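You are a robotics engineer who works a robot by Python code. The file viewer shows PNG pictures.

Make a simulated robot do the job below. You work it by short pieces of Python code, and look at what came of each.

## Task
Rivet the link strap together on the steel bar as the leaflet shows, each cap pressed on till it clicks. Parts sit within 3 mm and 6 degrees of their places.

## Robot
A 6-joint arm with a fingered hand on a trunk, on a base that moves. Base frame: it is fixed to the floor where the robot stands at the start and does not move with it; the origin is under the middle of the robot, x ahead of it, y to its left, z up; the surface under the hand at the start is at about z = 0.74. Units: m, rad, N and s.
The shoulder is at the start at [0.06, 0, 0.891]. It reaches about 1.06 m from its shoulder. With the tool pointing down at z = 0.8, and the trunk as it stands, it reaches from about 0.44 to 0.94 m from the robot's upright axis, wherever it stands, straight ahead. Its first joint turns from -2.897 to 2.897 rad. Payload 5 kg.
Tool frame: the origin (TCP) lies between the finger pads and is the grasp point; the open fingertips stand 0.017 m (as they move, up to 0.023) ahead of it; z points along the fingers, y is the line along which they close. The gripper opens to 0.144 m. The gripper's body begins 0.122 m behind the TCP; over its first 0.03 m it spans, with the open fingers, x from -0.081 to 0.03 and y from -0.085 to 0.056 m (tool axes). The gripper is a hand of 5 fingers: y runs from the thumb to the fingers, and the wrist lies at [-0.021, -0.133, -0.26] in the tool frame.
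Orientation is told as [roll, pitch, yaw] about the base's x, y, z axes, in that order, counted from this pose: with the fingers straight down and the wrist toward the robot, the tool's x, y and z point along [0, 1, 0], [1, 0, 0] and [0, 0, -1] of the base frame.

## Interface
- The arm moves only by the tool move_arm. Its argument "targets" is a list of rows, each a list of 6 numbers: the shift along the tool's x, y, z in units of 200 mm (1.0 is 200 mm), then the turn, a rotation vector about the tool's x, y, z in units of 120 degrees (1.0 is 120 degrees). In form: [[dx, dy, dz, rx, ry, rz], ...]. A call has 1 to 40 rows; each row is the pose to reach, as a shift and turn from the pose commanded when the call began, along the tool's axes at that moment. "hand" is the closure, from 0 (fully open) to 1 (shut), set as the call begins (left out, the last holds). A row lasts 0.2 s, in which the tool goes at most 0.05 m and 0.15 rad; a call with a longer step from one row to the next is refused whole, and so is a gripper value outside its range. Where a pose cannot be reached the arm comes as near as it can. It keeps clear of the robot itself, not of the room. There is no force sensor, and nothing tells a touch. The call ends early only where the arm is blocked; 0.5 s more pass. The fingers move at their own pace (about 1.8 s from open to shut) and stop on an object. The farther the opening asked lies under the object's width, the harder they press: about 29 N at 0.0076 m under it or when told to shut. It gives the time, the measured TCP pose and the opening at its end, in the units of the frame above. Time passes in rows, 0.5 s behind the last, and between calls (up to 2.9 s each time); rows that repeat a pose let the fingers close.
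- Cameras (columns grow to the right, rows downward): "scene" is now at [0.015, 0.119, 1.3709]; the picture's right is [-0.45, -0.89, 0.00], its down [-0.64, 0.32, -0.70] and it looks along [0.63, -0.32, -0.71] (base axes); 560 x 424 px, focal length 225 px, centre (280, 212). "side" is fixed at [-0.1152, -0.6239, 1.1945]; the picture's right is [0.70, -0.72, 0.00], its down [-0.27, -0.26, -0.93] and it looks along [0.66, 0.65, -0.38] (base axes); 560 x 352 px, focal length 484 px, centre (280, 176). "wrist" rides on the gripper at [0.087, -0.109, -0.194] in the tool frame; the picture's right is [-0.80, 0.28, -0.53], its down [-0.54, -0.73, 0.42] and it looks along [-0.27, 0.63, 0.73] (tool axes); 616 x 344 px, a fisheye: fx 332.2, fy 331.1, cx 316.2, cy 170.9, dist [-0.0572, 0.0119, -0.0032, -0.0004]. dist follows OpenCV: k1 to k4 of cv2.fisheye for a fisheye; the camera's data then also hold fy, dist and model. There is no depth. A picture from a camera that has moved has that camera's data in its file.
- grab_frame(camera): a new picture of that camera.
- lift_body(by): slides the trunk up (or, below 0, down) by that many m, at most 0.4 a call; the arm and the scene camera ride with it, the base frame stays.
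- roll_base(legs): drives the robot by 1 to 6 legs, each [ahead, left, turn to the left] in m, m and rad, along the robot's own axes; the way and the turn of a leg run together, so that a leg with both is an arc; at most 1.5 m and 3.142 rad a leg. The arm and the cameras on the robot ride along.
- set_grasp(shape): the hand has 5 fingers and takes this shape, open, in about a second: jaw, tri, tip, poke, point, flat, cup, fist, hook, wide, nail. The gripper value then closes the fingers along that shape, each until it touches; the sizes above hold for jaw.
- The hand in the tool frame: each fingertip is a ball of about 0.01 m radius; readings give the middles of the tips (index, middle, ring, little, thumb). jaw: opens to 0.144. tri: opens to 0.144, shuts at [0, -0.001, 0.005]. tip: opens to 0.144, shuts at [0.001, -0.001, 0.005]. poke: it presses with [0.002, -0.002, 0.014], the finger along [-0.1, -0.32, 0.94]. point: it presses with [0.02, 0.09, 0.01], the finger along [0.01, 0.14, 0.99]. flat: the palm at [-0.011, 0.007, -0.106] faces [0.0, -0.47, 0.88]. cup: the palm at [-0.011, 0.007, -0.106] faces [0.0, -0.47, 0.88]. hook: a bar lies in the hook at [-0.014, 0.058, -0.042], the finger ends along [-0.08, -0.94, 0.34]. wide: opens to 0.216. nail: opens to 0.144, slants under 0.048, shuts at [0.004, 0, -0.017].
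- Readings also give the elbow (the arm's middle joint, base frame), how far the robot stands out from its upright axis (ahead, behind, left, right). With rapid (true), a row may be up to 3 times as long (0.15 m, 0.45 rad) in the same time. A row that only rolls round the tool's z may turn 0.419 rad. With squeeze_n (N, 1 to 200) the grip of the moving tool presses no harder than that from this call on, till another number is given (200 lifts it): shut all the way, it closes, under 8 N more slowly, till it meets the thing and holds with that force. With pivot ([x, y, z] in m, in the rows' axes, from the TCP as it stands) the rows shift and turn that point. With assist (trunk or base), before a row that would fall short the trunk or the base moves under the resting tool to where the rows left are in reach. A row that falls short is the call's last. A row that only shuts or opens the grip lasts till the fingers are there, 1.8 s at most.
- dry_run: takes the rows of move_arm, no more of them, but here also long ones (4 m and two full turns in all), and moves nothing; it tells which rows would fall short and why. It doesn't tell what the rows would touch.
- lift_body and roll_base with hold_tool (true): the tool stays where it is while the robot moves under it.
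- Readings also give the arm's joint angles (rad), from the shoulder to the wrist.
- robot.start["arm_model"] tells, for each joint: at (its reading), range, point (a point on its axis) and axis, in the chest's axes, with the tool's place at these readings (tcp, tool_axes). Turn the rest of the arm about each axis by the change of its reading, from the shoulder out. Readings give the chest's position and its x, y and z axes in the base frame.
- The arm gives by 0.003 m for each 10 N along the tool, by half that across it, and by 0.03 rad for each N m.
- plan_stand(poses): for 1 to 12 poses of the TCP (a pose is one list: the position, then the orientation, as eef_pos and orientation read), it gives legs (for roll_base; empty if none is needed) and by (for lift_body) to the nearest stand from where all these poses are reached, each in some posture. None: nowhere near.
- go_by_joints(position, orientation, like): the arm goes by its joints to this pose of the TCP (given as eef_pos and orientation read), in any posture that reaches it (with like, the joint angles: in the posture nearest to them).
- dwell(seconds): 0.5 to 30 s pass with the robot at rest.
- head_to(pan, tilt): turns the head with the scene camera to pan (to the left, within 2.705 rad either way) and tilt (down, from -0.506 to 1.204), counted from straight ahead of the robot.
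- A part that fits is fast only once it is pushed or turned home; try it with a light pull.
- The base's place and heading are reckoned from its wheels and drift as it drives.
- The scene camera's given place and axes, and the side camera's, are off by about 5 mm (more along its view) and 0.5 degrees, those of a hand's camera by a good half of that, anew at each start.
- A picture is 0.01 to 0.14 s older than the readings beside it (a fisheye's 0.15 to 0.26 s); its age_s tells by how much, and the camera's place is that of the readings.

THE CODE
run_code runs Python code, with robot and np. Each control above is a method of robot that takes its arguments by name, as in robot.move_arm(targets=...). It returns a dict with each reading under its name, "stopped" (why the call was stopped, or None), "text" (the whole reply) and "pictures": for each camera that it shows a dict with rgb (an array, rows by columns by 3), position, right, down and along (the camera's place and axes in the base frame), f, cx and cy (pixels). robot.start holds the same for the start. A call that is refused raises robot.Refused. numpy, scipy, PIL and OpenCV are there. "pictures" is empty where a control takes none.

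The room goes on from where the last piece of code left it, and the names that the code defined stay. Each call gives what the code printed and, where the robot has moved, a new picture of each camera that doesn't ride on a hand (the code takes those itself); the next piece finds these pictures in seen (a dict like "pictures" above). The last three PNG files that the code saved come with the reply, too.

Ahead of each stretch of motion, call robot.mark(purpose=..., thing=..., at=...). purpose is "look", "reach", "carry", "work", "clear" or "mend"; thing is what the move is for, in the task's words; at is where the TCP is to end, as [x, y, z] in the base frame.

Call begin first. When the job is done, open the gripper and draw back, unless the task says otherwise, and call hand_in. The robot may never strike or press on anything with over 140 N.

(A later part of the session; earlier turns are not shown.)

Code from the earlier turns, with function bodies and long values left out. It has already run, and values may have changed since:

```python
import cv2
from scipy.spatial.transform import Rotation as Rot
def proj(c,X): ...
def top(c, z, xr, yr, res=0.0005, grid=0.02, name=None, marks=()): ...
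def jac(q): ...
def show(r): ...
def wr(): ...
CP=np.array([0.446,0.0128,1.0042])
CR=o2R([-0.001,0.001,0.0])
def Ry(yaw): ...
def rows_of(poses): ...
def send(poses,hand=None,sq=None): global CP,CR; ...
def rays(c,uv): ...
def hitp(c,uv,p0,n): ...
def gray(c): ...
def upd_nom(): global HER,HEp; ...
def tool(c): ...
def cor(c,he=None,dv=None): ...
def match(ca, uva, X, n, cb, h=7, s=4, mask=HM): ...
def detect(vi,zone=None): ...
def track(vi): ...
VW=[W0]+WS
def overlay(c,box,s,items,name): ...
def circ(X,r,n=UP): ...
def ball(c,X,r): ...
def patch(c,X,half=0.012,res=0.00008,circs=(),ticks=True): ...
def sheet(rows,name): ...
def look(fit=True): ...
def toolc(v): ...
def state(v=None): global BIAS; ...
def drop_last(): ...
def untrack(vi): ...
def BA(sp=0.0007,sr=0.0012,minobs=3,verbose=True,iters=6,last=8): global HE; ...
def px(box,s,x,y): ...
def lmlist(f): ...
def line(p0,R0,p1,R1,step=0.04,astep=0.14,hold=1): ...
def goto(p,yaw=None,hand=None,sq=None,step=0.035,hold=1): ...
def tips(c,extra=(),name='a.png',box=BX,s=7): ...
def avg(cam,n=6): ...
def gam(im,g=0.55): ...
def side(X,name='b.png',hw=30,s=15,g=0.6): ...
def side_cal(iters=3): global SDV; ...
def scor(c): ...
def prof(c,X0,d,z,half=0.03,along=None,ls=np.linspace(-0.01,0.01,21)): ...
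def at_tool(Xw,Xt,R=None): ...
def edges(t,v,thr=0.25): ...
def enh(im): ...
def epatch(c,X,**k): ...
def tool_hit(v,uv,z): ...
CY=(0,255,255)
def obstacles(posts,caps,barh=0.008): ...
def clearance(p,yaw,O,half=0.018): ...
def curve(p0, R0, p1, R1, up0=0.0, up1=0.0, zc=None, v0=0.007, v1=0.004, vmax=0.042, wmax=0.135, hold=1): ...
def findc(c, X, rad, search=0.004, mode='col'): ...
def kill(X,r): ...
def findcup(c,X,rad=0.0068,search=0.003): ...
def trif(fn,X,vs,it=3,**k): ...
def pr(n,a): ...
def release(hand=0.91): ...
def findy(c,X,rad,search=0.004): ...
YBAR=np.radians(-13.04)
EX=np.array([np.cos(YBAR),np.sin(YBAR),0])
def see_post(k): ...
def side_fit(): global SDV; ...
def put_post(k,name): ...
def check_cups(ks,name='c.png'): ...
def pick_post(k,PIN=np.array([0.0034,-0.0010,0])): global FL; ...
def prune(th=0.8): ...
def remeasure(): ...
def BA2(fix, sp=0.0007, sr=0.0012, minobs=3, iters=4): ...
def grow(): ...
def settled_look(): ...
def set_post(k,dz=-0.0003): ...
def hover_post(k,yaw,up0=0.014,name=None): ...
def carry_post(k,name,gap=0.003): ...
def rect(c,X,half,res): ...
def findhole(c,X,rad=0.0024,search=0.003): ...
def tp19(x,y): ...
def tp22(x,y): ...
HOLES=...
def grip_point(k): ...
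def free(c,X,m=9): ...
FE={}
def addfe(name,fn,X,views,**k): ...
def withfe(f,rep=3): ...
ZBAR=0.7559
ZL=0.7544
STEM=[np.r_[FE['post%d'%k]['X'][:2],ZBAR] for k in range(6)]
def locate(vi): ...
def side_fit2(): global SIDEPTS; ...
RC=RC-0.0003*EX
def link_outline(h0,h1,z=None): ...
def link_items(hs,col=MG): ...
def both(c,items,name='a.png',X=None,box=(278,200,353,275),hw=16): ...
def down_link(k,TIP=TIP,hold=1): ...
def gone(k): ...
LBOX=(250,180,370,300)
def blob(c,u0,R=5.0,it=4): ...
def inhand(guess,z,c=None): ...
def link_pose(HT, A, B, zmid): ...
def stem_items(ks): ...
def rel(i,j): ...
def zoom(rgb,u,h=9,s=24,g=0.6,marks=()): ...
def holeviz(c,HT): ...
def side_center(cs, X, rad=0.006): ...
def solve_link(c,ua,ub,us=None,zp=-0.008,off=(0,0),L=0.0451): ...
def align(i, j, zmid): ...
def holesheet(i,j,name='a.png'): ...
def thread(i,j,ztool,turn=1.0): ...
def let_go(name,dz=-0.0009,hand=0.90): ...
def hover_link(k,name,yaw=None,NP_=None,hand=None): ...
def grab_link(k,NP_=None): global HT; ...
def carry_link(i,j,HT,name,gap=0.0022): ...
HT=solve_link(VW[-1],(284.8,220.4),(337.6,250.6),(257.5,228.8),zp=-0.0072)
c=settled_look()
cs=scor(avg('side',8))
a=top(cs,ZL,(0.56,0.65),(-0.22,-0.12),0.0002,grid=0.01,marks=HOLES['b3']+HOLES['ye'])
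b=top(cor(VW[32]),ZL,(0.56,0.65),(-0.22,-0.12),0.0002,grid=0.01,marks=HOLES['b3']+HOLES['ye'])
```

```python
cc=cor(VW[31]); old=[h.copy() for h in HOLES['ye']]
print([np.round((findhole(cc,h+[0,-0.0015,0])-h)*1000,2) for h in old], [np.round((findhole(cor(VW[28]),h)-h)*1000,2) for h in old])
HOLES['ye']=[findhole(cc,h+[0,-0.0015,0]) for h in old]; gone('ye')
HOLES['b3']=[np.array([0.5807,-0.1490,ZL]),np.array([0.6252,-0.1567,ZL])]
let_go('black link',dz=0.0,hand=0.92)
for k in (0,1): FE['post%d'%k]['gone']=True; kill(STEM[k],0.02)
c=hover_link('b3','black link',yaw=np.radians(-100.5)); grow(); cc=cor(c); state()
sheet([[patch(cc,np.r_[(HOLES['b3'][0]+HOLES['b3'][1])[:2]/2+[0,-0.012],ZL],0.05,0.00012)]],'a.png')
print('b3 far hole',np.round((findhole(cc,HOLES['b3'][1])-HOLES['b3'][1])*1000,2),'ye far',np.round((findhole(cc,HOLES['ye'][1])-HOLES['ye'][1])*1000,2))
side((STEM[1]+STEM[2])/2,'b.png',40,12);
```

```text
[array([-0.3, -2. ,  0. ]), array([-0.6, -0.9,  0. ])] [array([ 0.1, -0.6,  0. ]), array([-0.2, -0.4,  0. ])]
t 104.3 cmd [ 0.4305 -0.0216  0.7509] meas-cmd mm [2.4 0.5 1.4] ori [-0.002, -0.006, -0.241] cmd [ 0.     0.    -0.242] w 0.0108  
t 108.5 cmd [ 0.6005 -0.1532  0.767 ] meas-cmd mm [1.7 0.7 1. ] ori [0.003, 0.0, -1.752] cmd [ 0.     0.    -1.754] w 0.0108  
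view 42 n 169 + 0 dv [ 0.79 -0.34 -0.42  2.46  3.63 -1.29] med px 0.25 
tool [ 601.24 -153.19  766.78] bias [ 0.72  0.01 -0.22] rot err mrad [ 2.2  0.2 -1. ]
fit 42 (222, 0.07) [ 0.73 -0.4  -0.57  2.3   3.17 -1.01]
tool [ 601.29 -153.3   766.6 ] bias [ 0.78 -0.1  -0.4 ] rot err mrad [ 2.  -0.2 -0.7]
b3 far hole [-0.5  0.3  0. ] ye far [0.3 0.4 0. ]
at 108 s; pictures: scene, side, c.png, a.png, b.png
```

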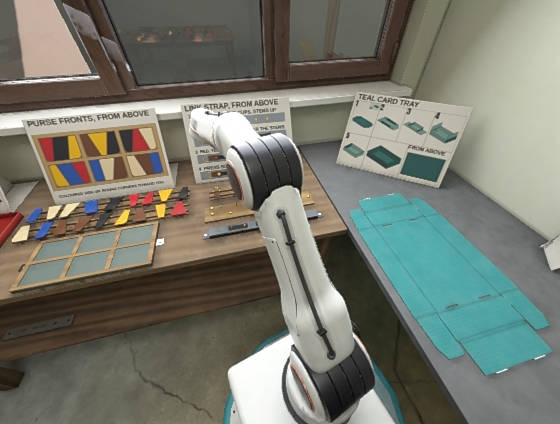

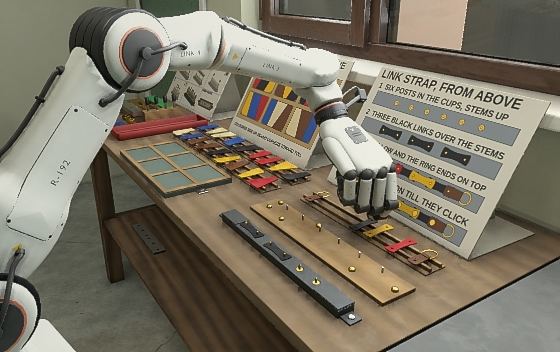

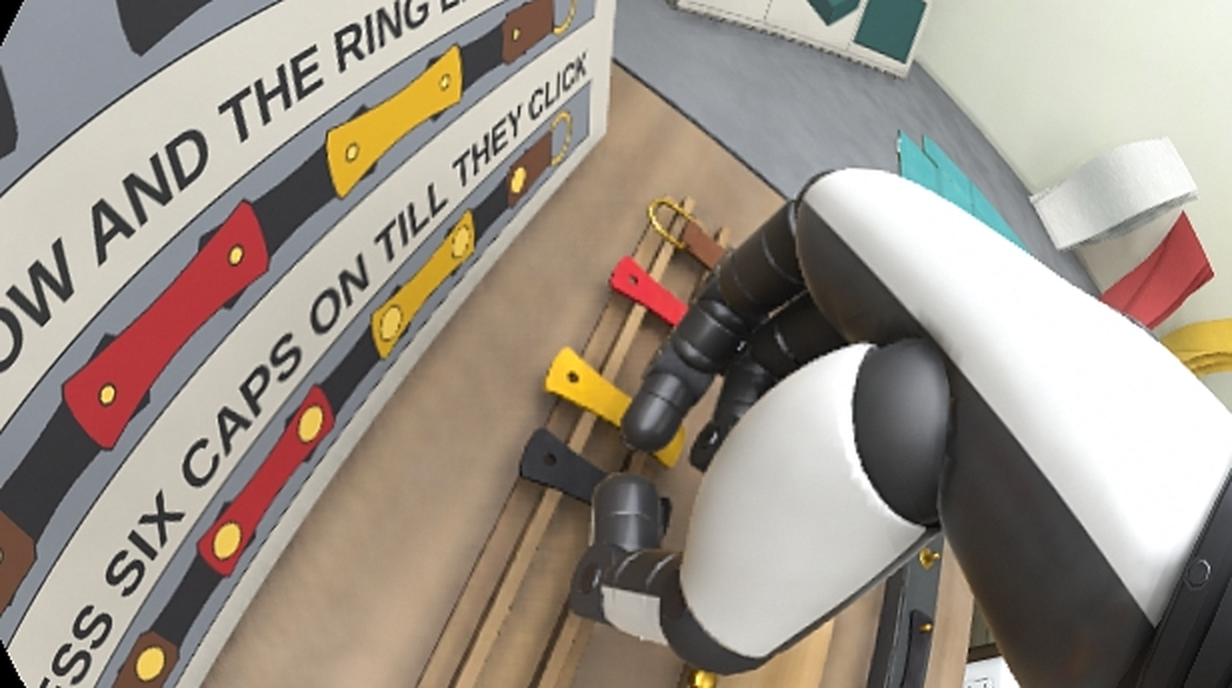

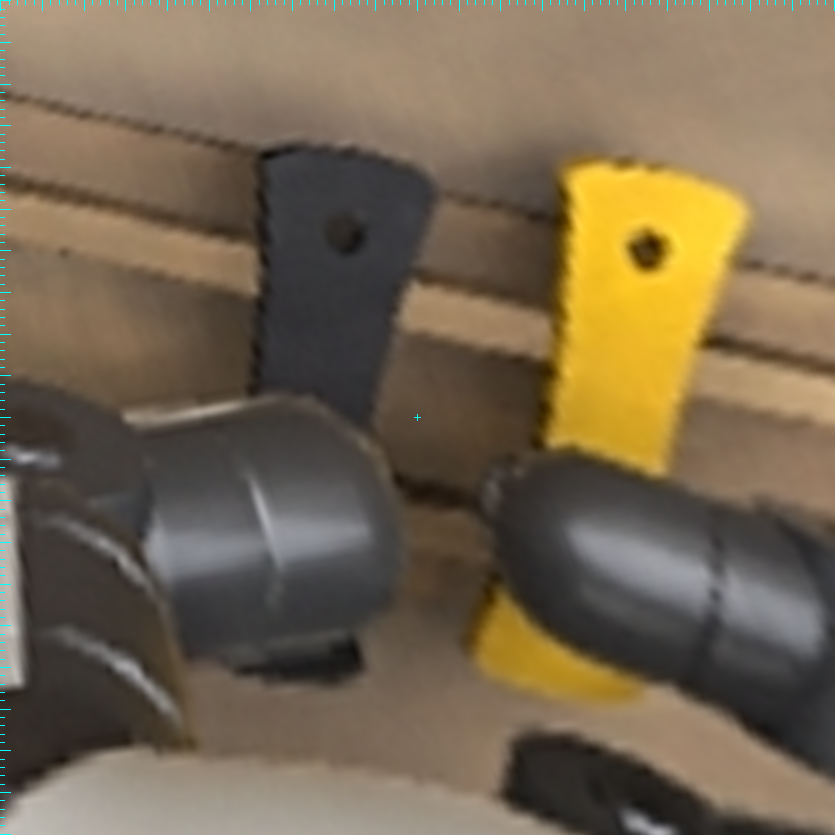

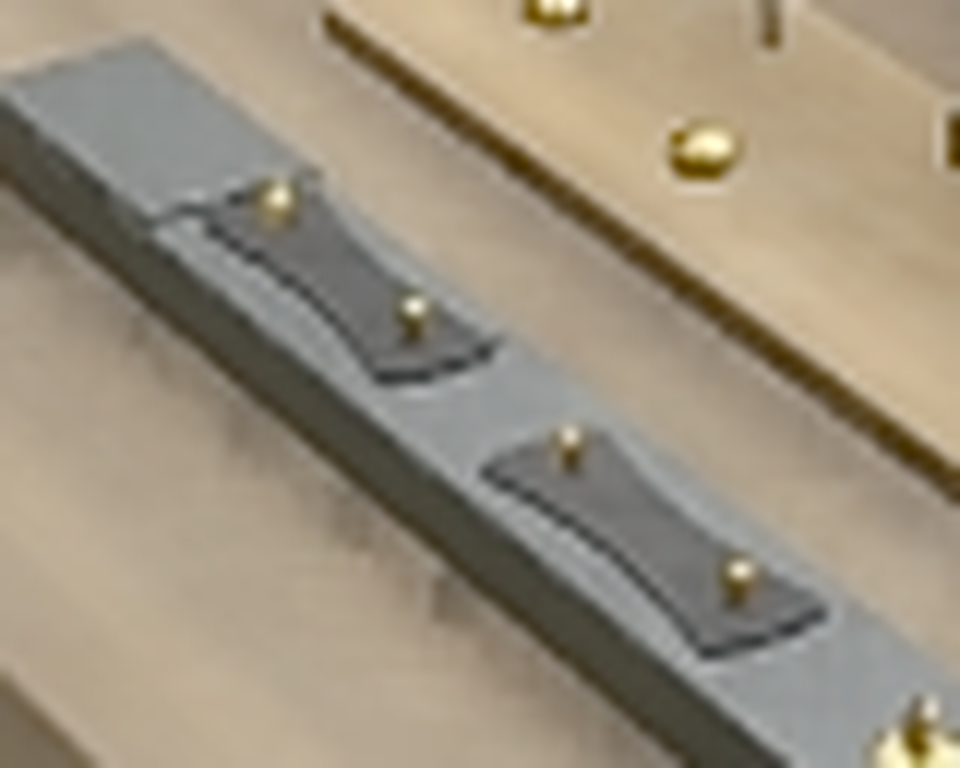

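```python
HOLES['b3'][1]=HOLES['b3'][1]+[-0.0004,0.0003,0]
ZGL=0.7447
grab_link('b3',np.array([0.0035,-0.0003,0]))
```

```text
tool [ 601.29 -153.3   766.6 ] bias [ 0.78 -0.1  -0.4 ] rot err mrad [ 2.  -0.2 -0.7]
t 109.5 cmd [ 0.5999 -0.1525  0.7451] meas-cmd mm [-0.2  0.3  0.5] ori [0.003, 0.0, -1.752] cmd [ 0.     0.    -1.754] w 0.0108  
t 110.6 cmd [ 0.5999 -0.1525  0.7451] meas-cmd mm [-0.2  0.3  0.5] ori [0.001, 0.0, -1.752] cmd [ 0.     0.    -1.754] w 0.0071  
[0.0038, 0.0146, -0.0146] [0.0031, -0.0163, -0.0172]
view 43 n 196 + 0 dv [-0.38 -1.34 -0.54  0.81  1.38  0.17] med px 0.12 
tool [ 598.29 -152.81  745.36] bias [-1.57 -0.33  0.27] rot err mrad [ 2.2  0.2 -0.8]
holes in tool [array([26.72, -1.34, -7.8 ]), array([-17.99,  -0.55,  -7.78])]
at 111 s; pictures: scene, side, b.png, a.png
```

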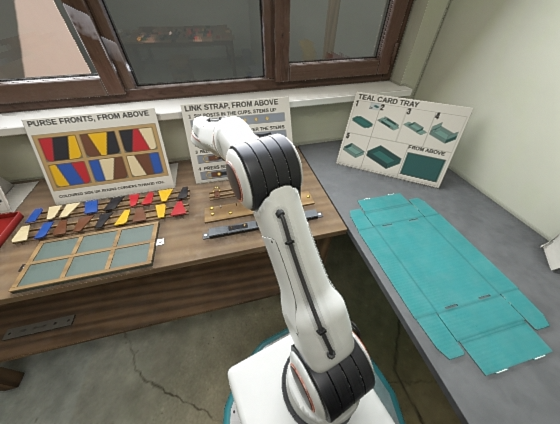

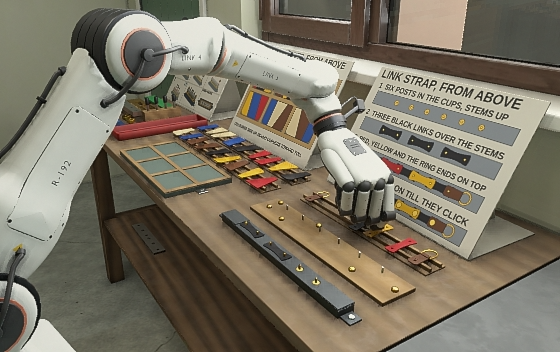

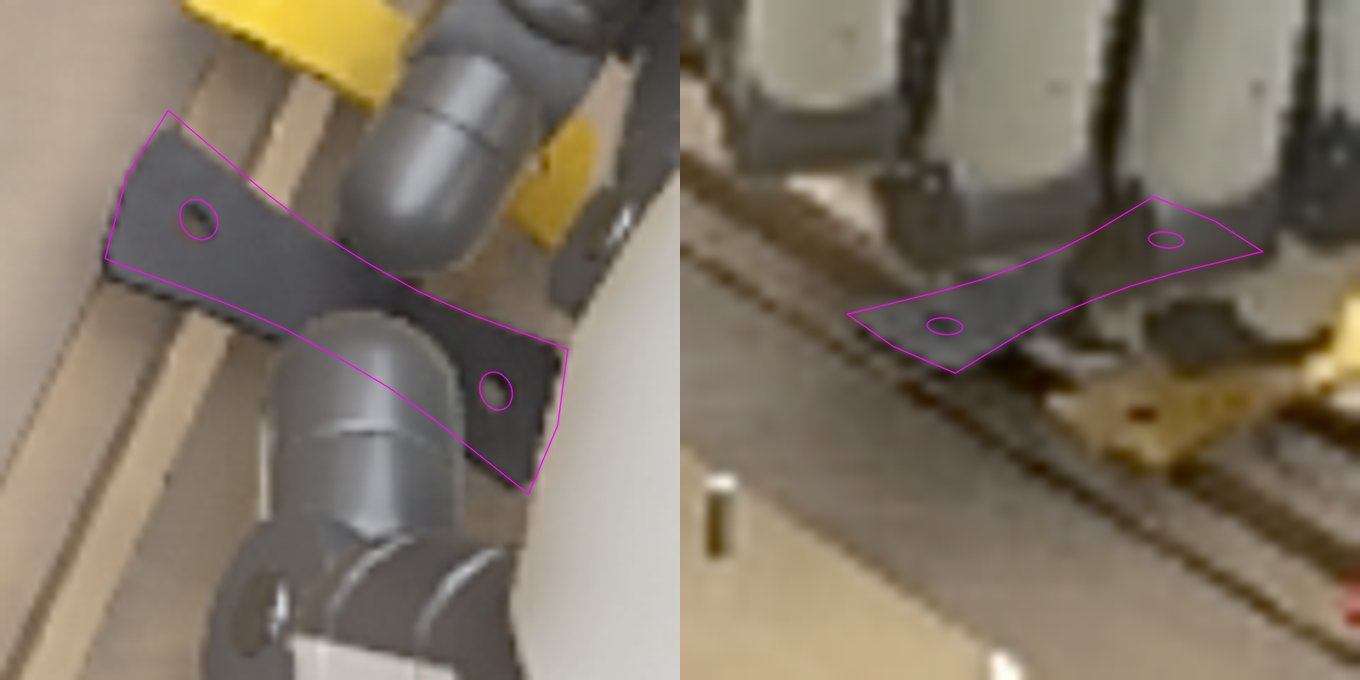

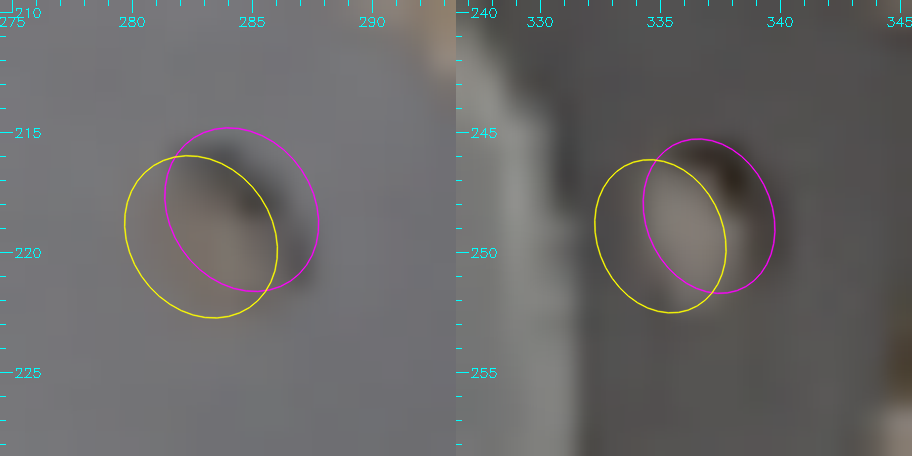

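```python
for v in (28,29,30,31):
    cc=cor(VW[v]); print(v,[(np.round(proj(cc,STEM[k])),np.round(findy(cc,STEM[k],0.0058)[:2]*1000,2)) for k in (4,5)])
print(STEM[4],STEM[5])
HT=solve_link(VW[-1],(283.0,219.6),(336.2,249.0),zp=-0.0077)
carry_link(4,5,HT,'black link')
```

```text
28 [(array([ 35., 187.]), array([ 394.98, -171.74])), (array([  6., 234.]), array([ 384.8, -215.5]))]
29 [(array([ 20., 163.]), array([ 395.08, -171.64])), (array([-15., 216.]), array([ 388.8, -211.5]))]
30 [(array([ 20., 162.]), array([ 395.08, -171.74])), (array([-15., 216.]), array([ 388.8, -211.5]))]
31 [(array([ 29., 179.]), array([ 394.98, -171.54])), (array([ -2., 228.]), array([ 385. , -215.3]))]
[ 0.39477802 -0.17174413  0.7559    ] [ 0.3848 -0.2155  0.7559]
link in tool [ 26.93  -2.09  -7.67 -18.15  -0.52  -7.74] res [ 0.  0. -0. -0.  0. -0.  0.]
yaw -14.850551613060981
t 115.0 cmd [ 0.3902 -0.1987  0.76  ] meas-cmd mm [ 0.1  1.3 -1.5] ori [0.0, 0.0, -0.262] cmd [ 0.     0.    -0.259] w 0.0062  
view 44 n 133 + 4 dv [ 0.23  0.08  0.98 -0.19 -1.   -0.01] med px 0.12 0.09
tool [ 389.45 -197.32  759.65] bias [-0.78  1.38 -0.4 ] rot err mrad [-0.4 -0.6 -3.8]
hole-stem 5 [-0.35  0.97 11.41]
hole-stem 6 [-0.57  0.79 11.49]
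at 115 s; pictures: scene, side, b.png, a.png
```

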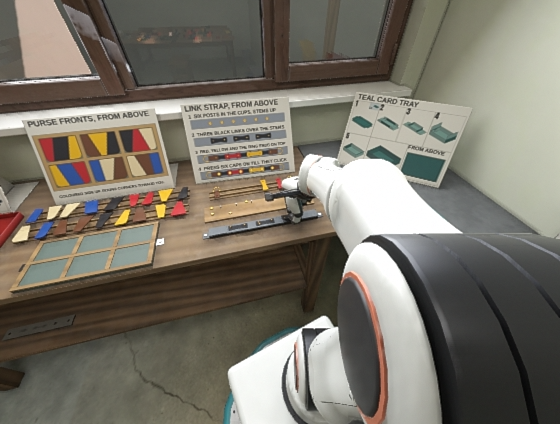

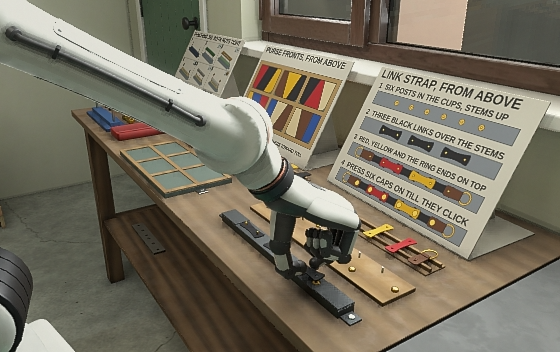

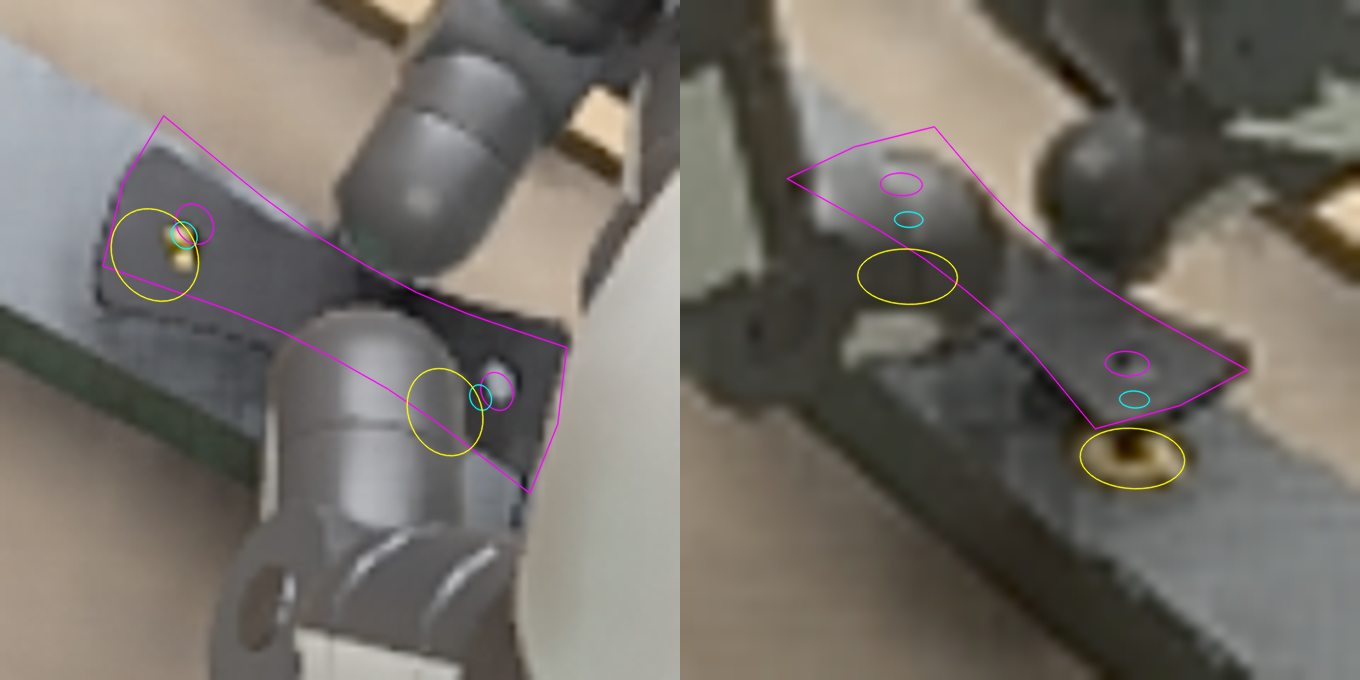

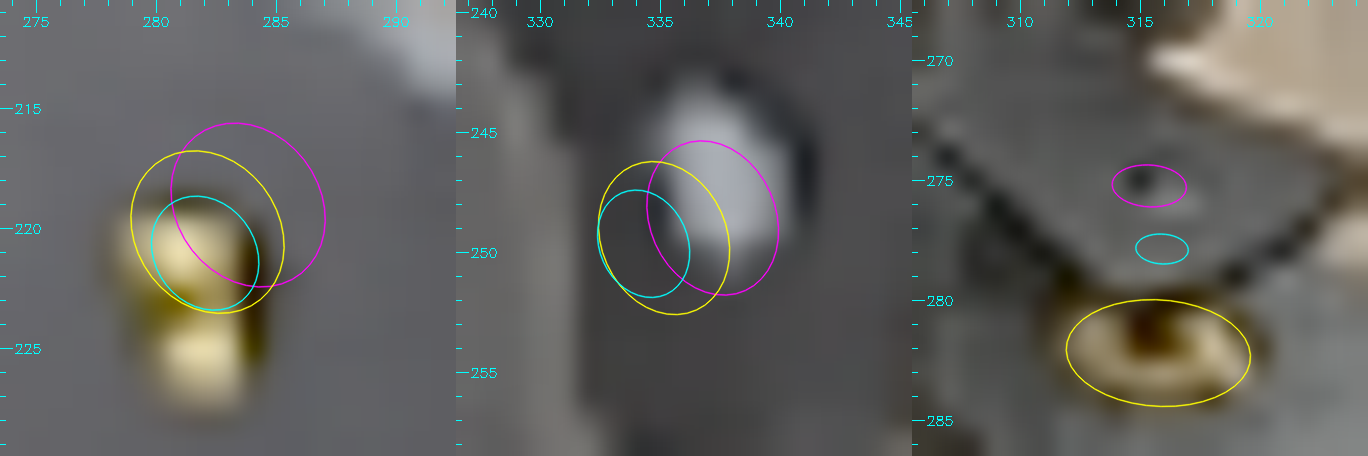

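```python
cs=scor(avg('side',8)); off=side_center(cs,STEM[5])-proj(cs,STEM[5]); print(off)
HT=solve_link(VW[-1],(280.9,223.3),(337.4,246.6),(315.6,275.2),zp=-0.0077,off=off); rel(4,5)
c=VW[-1]; tp,tR=toolc(c)
both(c,link_items([tp+tR@(h-[0,0,0.00125]) for h in HT])+stem_items((4,5)),box=LBOX,hw=22,name='b.png'); holesheet(4,5)
```

```text
[ 0.    -0.125]
link in tool [ 26.87  -4.78  -6.65 -17.99   1.03  -8.17] res [ 0.4  0.1 -1.2  0.9  0.5  0.4  0.8  1.6 -1.9]
hole-stem 5 [-2.97  1.62 10.39]
hole-stem 6 [ 0.96  0.54 11.92]
at 115 s; pictures: b.png, a.png
```

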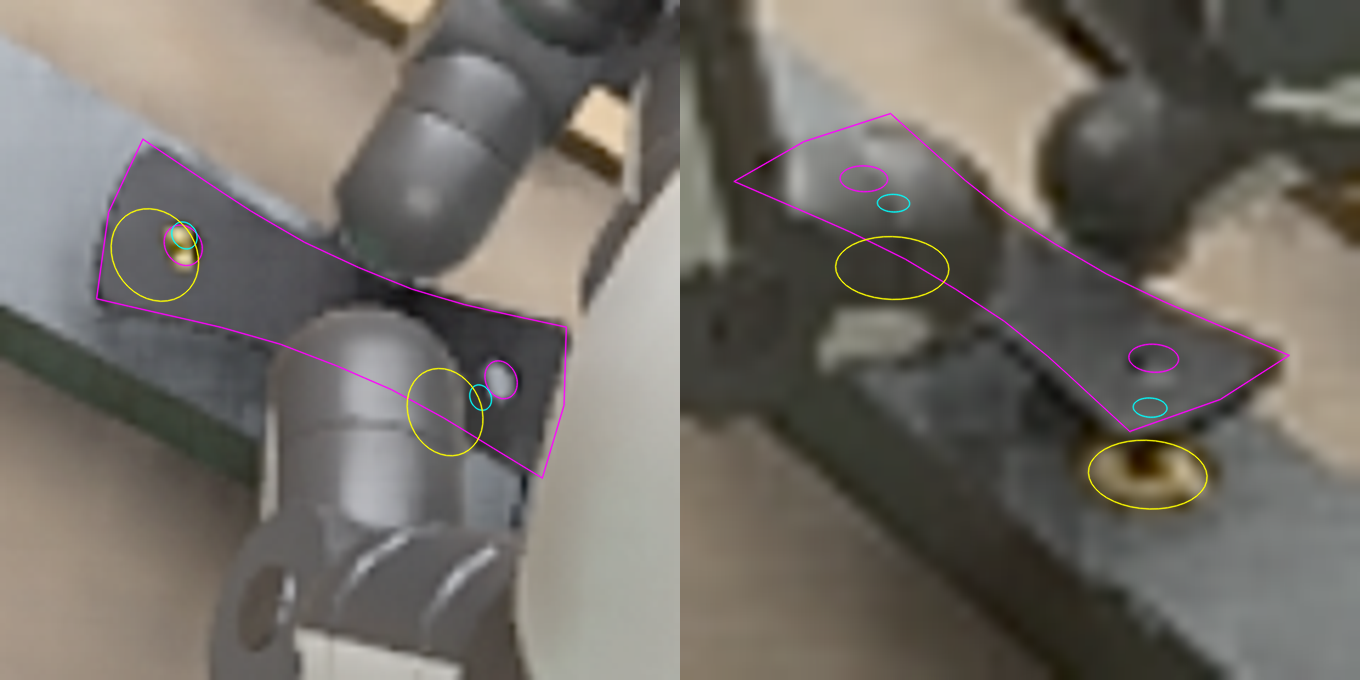

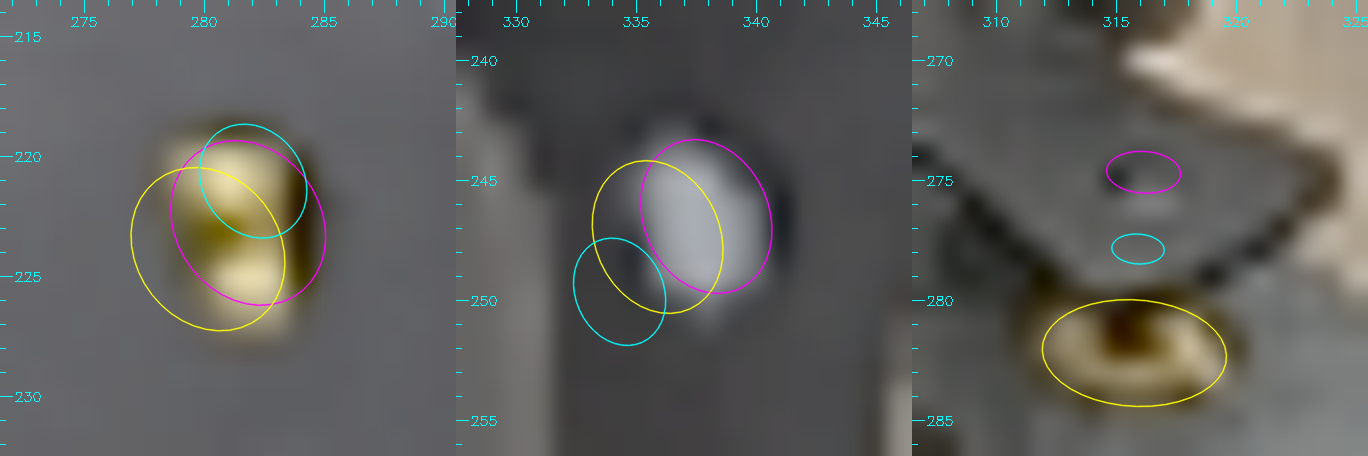

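```python
p,R=align(4,5,ZBAR+0.0112)
send([(CP+(p-CP)*[.6,.6,0]+[0,0,0.0006],CR@Rot.from_rotvec(0.6*Rot.from_matrix(CR.T@R).as_rotvec()).as_matrix()),(p,R),(p,R),(p,R)])
c=settled_look(); tp,tR=state(); rel(4,5); holesheet(4,5)
```

```text
turn deg -5.16 shift [ 0.57 -1.12  0.04]
t 116.1 cmd [ 0.3908 -0.1998  0.7601] meas-cmd mm [-0.2 -1.4 -1. ] ori [-0.002, 0.001, -0.35] cmd [ 0.     0.    -0.349] w 0.0063  
view 45 n 120 + 6 dv [-0.09  0.1   0.11  0.83  0.37 -0.55] med px 0.24 0.07
tool [ 390.15 -198.87  758.22] bias [-0.65  0.95 -1.87] rot err mrad [-0.6  1.9 -2.1]
hole-stem 5 [ 0.14 -0.24  8.95]
hole-stem 6 [ 0.14 -0.61 10.51]
at 116 s; pictures: scene, side, a.png
```

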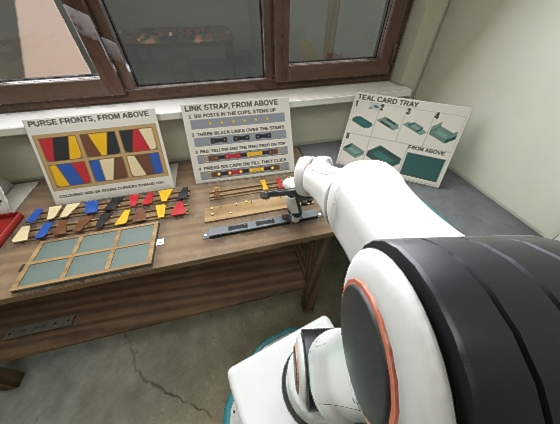

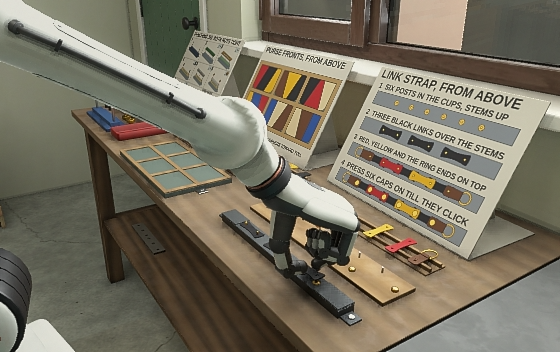

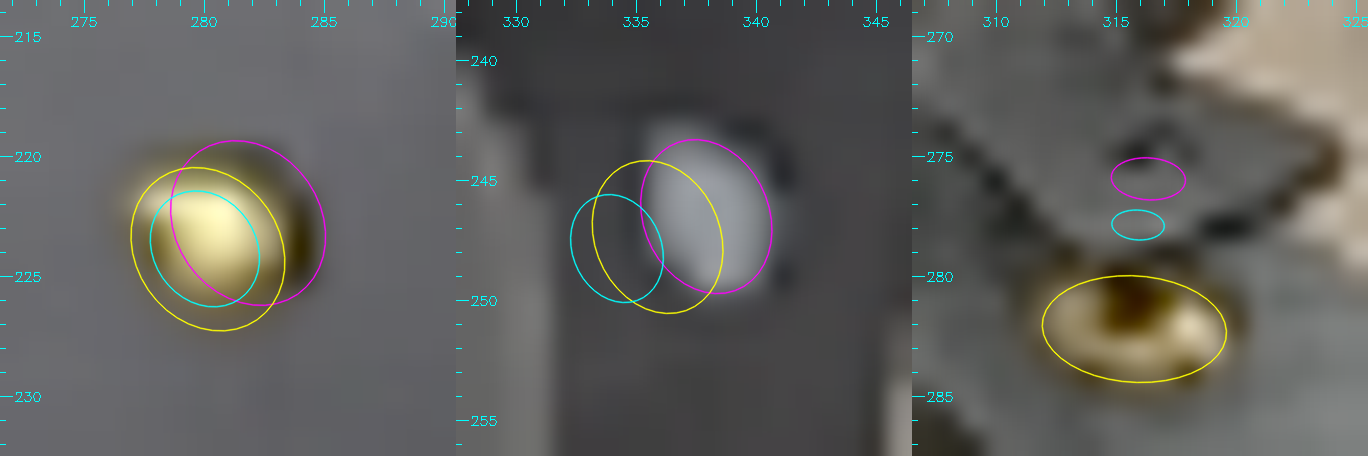

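```python
HT=solve_link(VW[-1],(280.6,223.0),(337.6,246.2),(316.4,275.1),zp=-0.0077,off=(0,-0.1)); rel(4,5)
thread(4,5,0.7514,0.5)
c=settled_look(); tp,tR=state(); rel(4,5)
both(c,stem_items((4,5))[:2],box=LBOX,hw=25)
```

```text
link in tool [ 27.13  -4.64  -6.53 -17.63   1.23  -9.17] res [ 0.3  0.1 -0.4 -0.1  0.4 -0.3  1.3 -0.1  0.1]
hole-stem 5 [ 0.36 -0.05  8.83]
hole-stem 6 [ 0.45 -0.34 11.52]
turn deg -0.19 shift [-0.42  0.19  0.  ]
t 117.4 cmd [ 0.3904 -0.1996  0.7533] meas-cmd mm [-0.1 -0.1 -1.6] ori [-0.001, 0.002, -0.348] cmd [ 0.     0.    -0.351] w 0.0073  
view 46 n 118 + 6 dv [-0.62  1.49  0.96  0.48 -1.02 -0.32] med px 0.24 0.14
tool [ 389.51 -199.46  752.47] bias [-0.87  0.16 -0.8 ] rot err mrad [-0.   2.3  1. ]
hole-stem 5 [-0.32 -0.64  3.09]
hole-stem 6 [-0.17 -0.95  5.75]
at 117 s; pictures: scene, side, a.png
```

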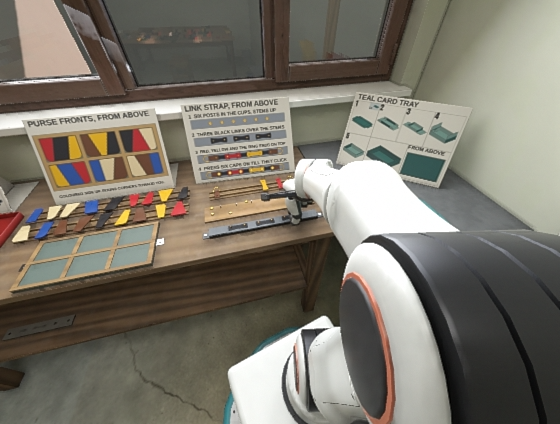

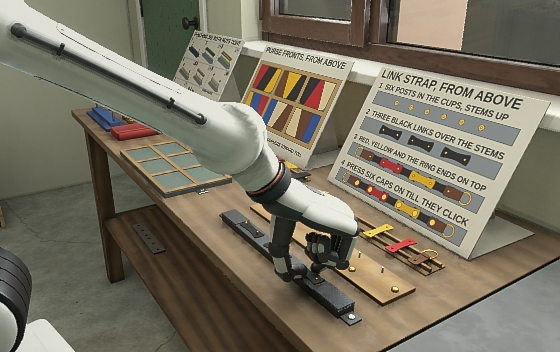

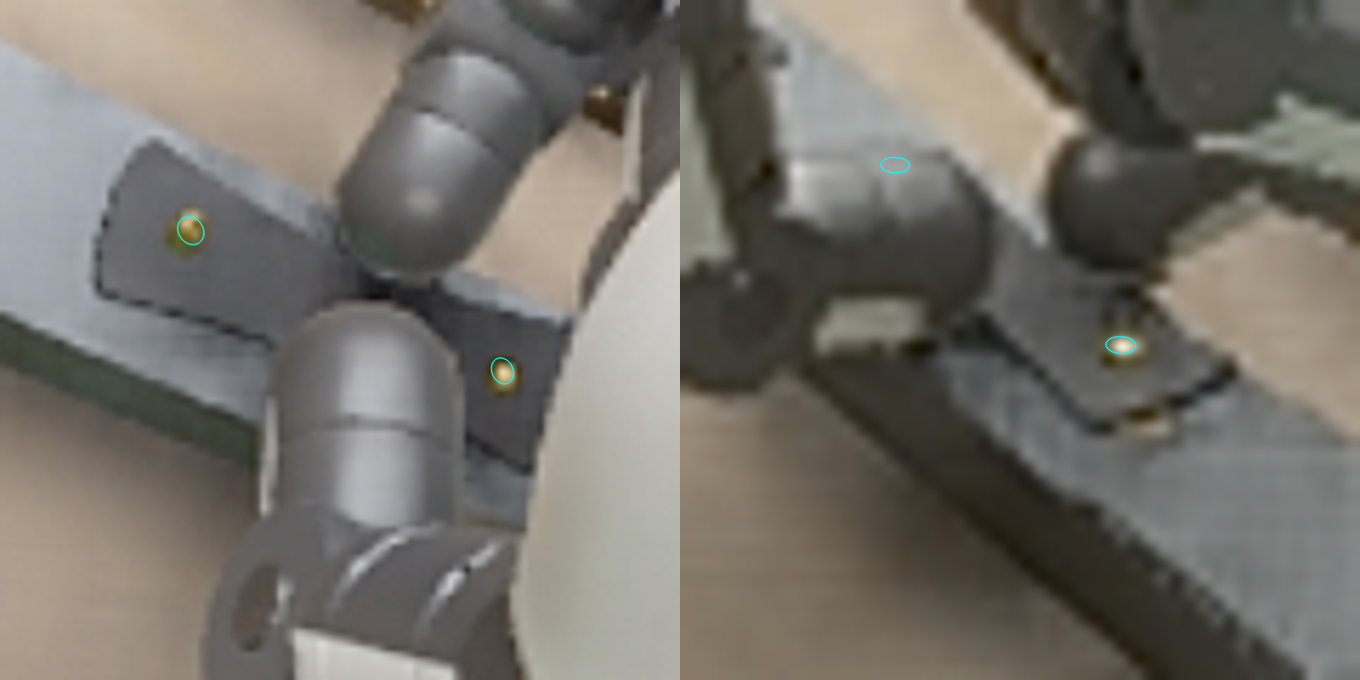

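```python
let_go('black link',dz=-0.0012,hand=0.915)
for k in (4,5): FE['post%d'%k]['gone']=True; kill(STEM[k],0.02)
def grip_point(k):
    h=HOLES[k]
    if len(h)==1: return h[0]+EX*((RC-h[0])@EX)
    m=(h[0]+h[1])/2; d=(h[1]-h[0])/np.linalg.norm(h[1]-h[0]); s=(m-RC)@EX
    return m+d*(np.clip(s,-0.003,0.003)-s)
c=hover_link('re','red link',yaw=YBAR-np.pi/2); grow(); cc=cor(c); state()
print('red far hole',np.round((findhole(cc,HOLES['re'][1])-HOLES['re'][1])*1000,2))
sheet([[patch(cc,grip_point('re'),0.05,0.00014)]],'a.png')
side((STEM[3]+STEM[4])/2+[0,-0.01,0],'b.png',45,11);
```

```text
t 118.3 cmd [ 0.3904 -0.1996  0.7521] meas-cmd mm [-0.5 -1.4 -0.8] ori [-0.001, 0.0, -0.348] cmd [ 0.     0.    -0.351] w 0.0098  
t 122.7 cmd [ 0.5791 -0.2478  0.767 ] meas-cmd mm [ 0.1 -1.  -0.3] ori [-0.003, 0.0, -1.794] cmd [ 0.     0.    -1.798] w 0.0127  
view 47 n 145 + 1 dv [ 0.22  0.33 -0.99  1.25  2.27 -0.9 ] med px 0.24 0.4
tool [ 577.93 -248.85  765.48] bias [-1.18 -1.08 -1.52] rot err mrad [1.7 5.8 2.7]
fit 47 (171, 0.112) [ 0.12  0.3  -1.02  1.38  1.6  -0.51]
tool [ 577.99 -248.9   765.36] bias [-1.12 -1.14 -1.64] rot err mrad [1.9 5.2 3.1]
red far hole [0.2 0.  0. ]
at 123 s; pictures: scene, side, c.png, a.png, b.png
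```

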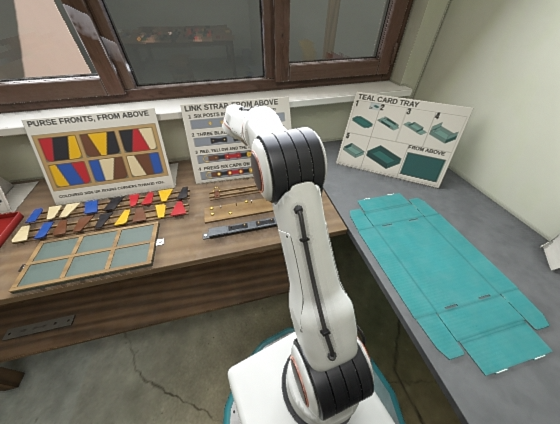

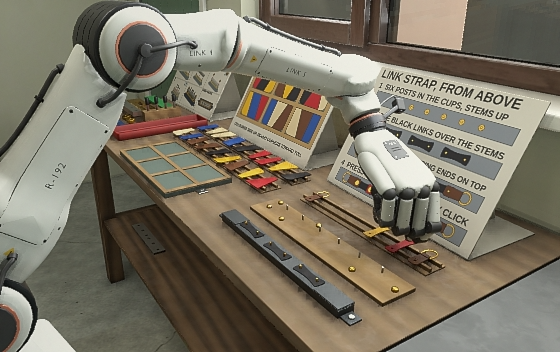

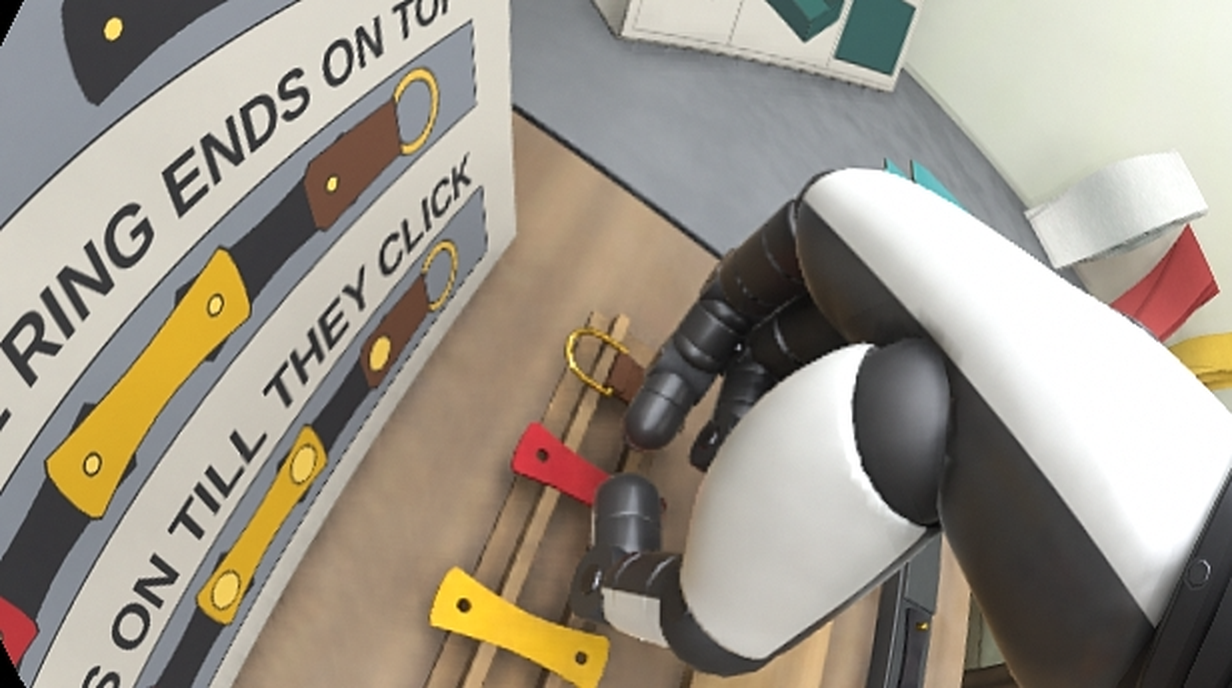

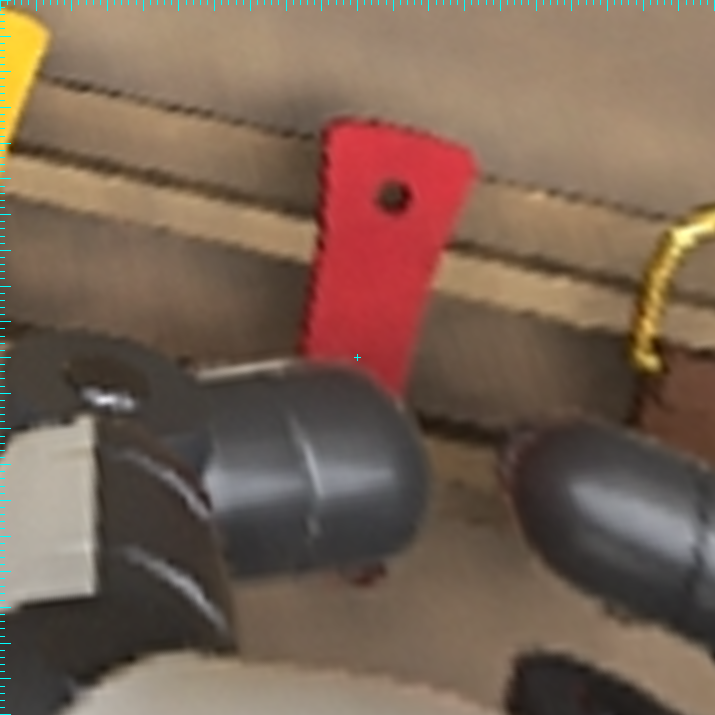

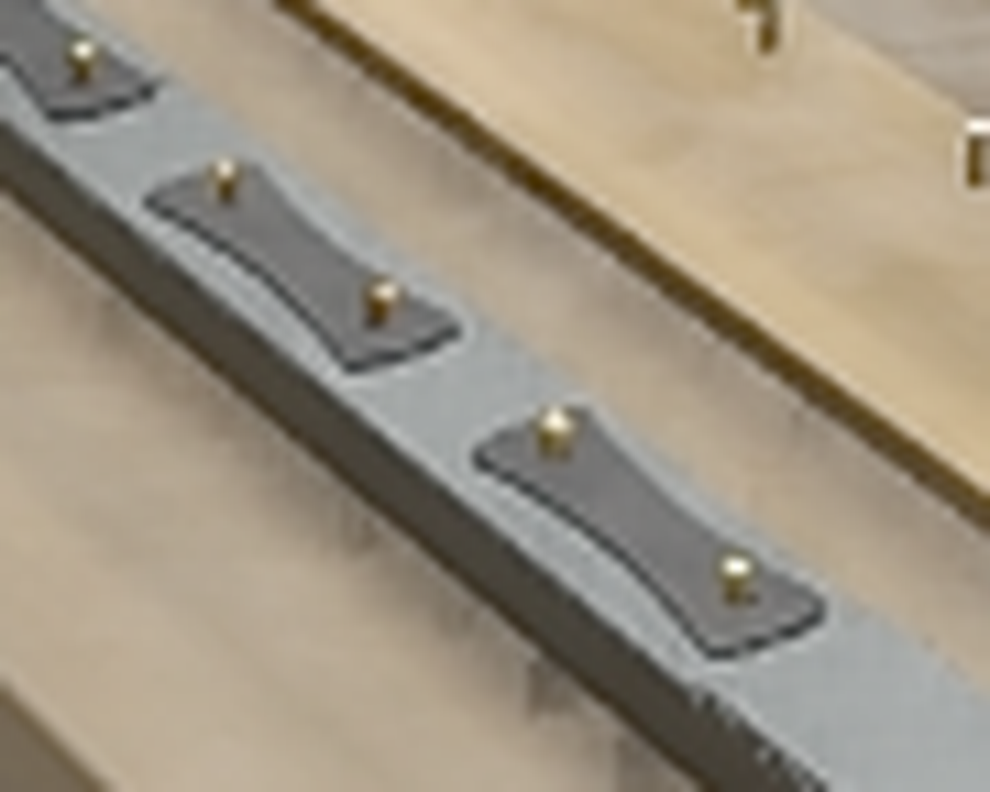

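```python
def findstem(c,X,z0=0.0025,search=0.0018):
    u=proj(c,X+[0,0,0.005]); S_=6; g=np.arange(-11*S_,11*S_+1)/S_; gx,gy=np.meshgrid(g,g); U=np.stack([u[0]+gx,u[1]+gy],-1)
    p=cv2.remap(c['rgb'].astype(np.float32),U[...,0].astype(np.float32),U[...,1].astype(np.float32),cv2.INTER_CUBIC)
    Y=np.clip(((p[...,0]+p[...,1])/2-p[...,2])/(p.mean(-1)+30),0,0.35)
    D=rays(c,U); best=(-9,None)
    for dx in np.arange(-search,search+1e-6,0.00015):
        for dy in np.arange(-search,search+1e-6,0.00015):
            q=X+[dx,dy,0]-c['position']; d=1
            for z in np.linspace(z0+0.0005,0.0065,4):
                w=q+[0,0,z]; d=np.minimum(d,np.sqrt(np.maximum(w@w-(D[::2,::2]@w)**2,0)))
            s=Y[::2,::2][d<0.0018].mean()-Y[::2,::2][(d>0.0022)&(d<0.0036)].mean()
            if s>best[0]: best=(s,X+[dx,dy,0])
    return best[1]
row=[]
for k in (0,1,2,3):
    out=[]
    for v in (44,45,46):
        cc=cor(VW[v]); q=findstem(cc,STEM[k]); out.append(np.round((q-STEM[k])[:2]*1000,2).tolist())
    print(k+1,out); row.append(zoom(cc['rgb'],proj(cc,q+[0,0,.005]),8,18,1.0,[(proj(cc,circ(q+[0,0,.0025],0.0017)),CY),(proj(cc,ball(cc,q+[0,0,.0065],0.0017)),CY)]))
sheet([row],'c.png')
cc=cor(VW[-1]); HOLES['ye']=[findhole(cc,h) for h in HOLES['ye']]; print(HOLES['ye'])
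grab_link('re',np.array([0.0030,-0.0008,0]))
```

```text
1 [[0.9, 0.3], [1.05, 0.3], [0.75, -0.0]]
2 [[-0.15, 0.45], [0.0, 0.75], [-0.15, 0.45]]
3 [[-1.05, 0.0], [-1.05, 0.15], [-1.05, 0.3]]
4 [[-1.35, 0.0], [-1.2, -0.15], [-1.05, -0.15]]
[array([ 0.57902623, -0.1835951 ,  0.7544    ]), array([ 0.62302319, -0.19265285,  0.7544    ])]
tool [ 577.99 -248.9   765.36] bias [-1.12 -1.14 -1.64] rot err mrad [1.9 5.2 3.1]
t 123.7 cmd [ 0.5807 -0.2468  0.7463] meas-cmd mm [ 0.9  0.3 -0.3] ori [-0.004, 0.0, -1.794] cmd [ 0.     0.    -1.798] w 0.0127  
t 124.8 cmd [ 0.5807 -0.2468  0.7463] meas-cmd mm [ 0.9  0.3 -0.3] ori [-0.004, 0.0, -1.796] cmd [ 0.     0.    -1.798] w 0.0086  
[0.0043, 0.0148, -0.0155] [0.0028, -0.0159, -0.0182]
view 48 n 154 + 0 dv [ 0.04  0.64 -0.67  1.61  0.77 -0.66] med px 0.17 
tool [ 580.02 -247.58  745.01] bias [-0.7  -0.82 -1.32] rot err mrad [1.7 5.1 3. ]
holes in tool [array([25.29, -0.39, -8.27]), array([-20.05,  -0.42,  -8.03])]
at 125 s; pictures: scene, side, c.png, b.png, a.png
```

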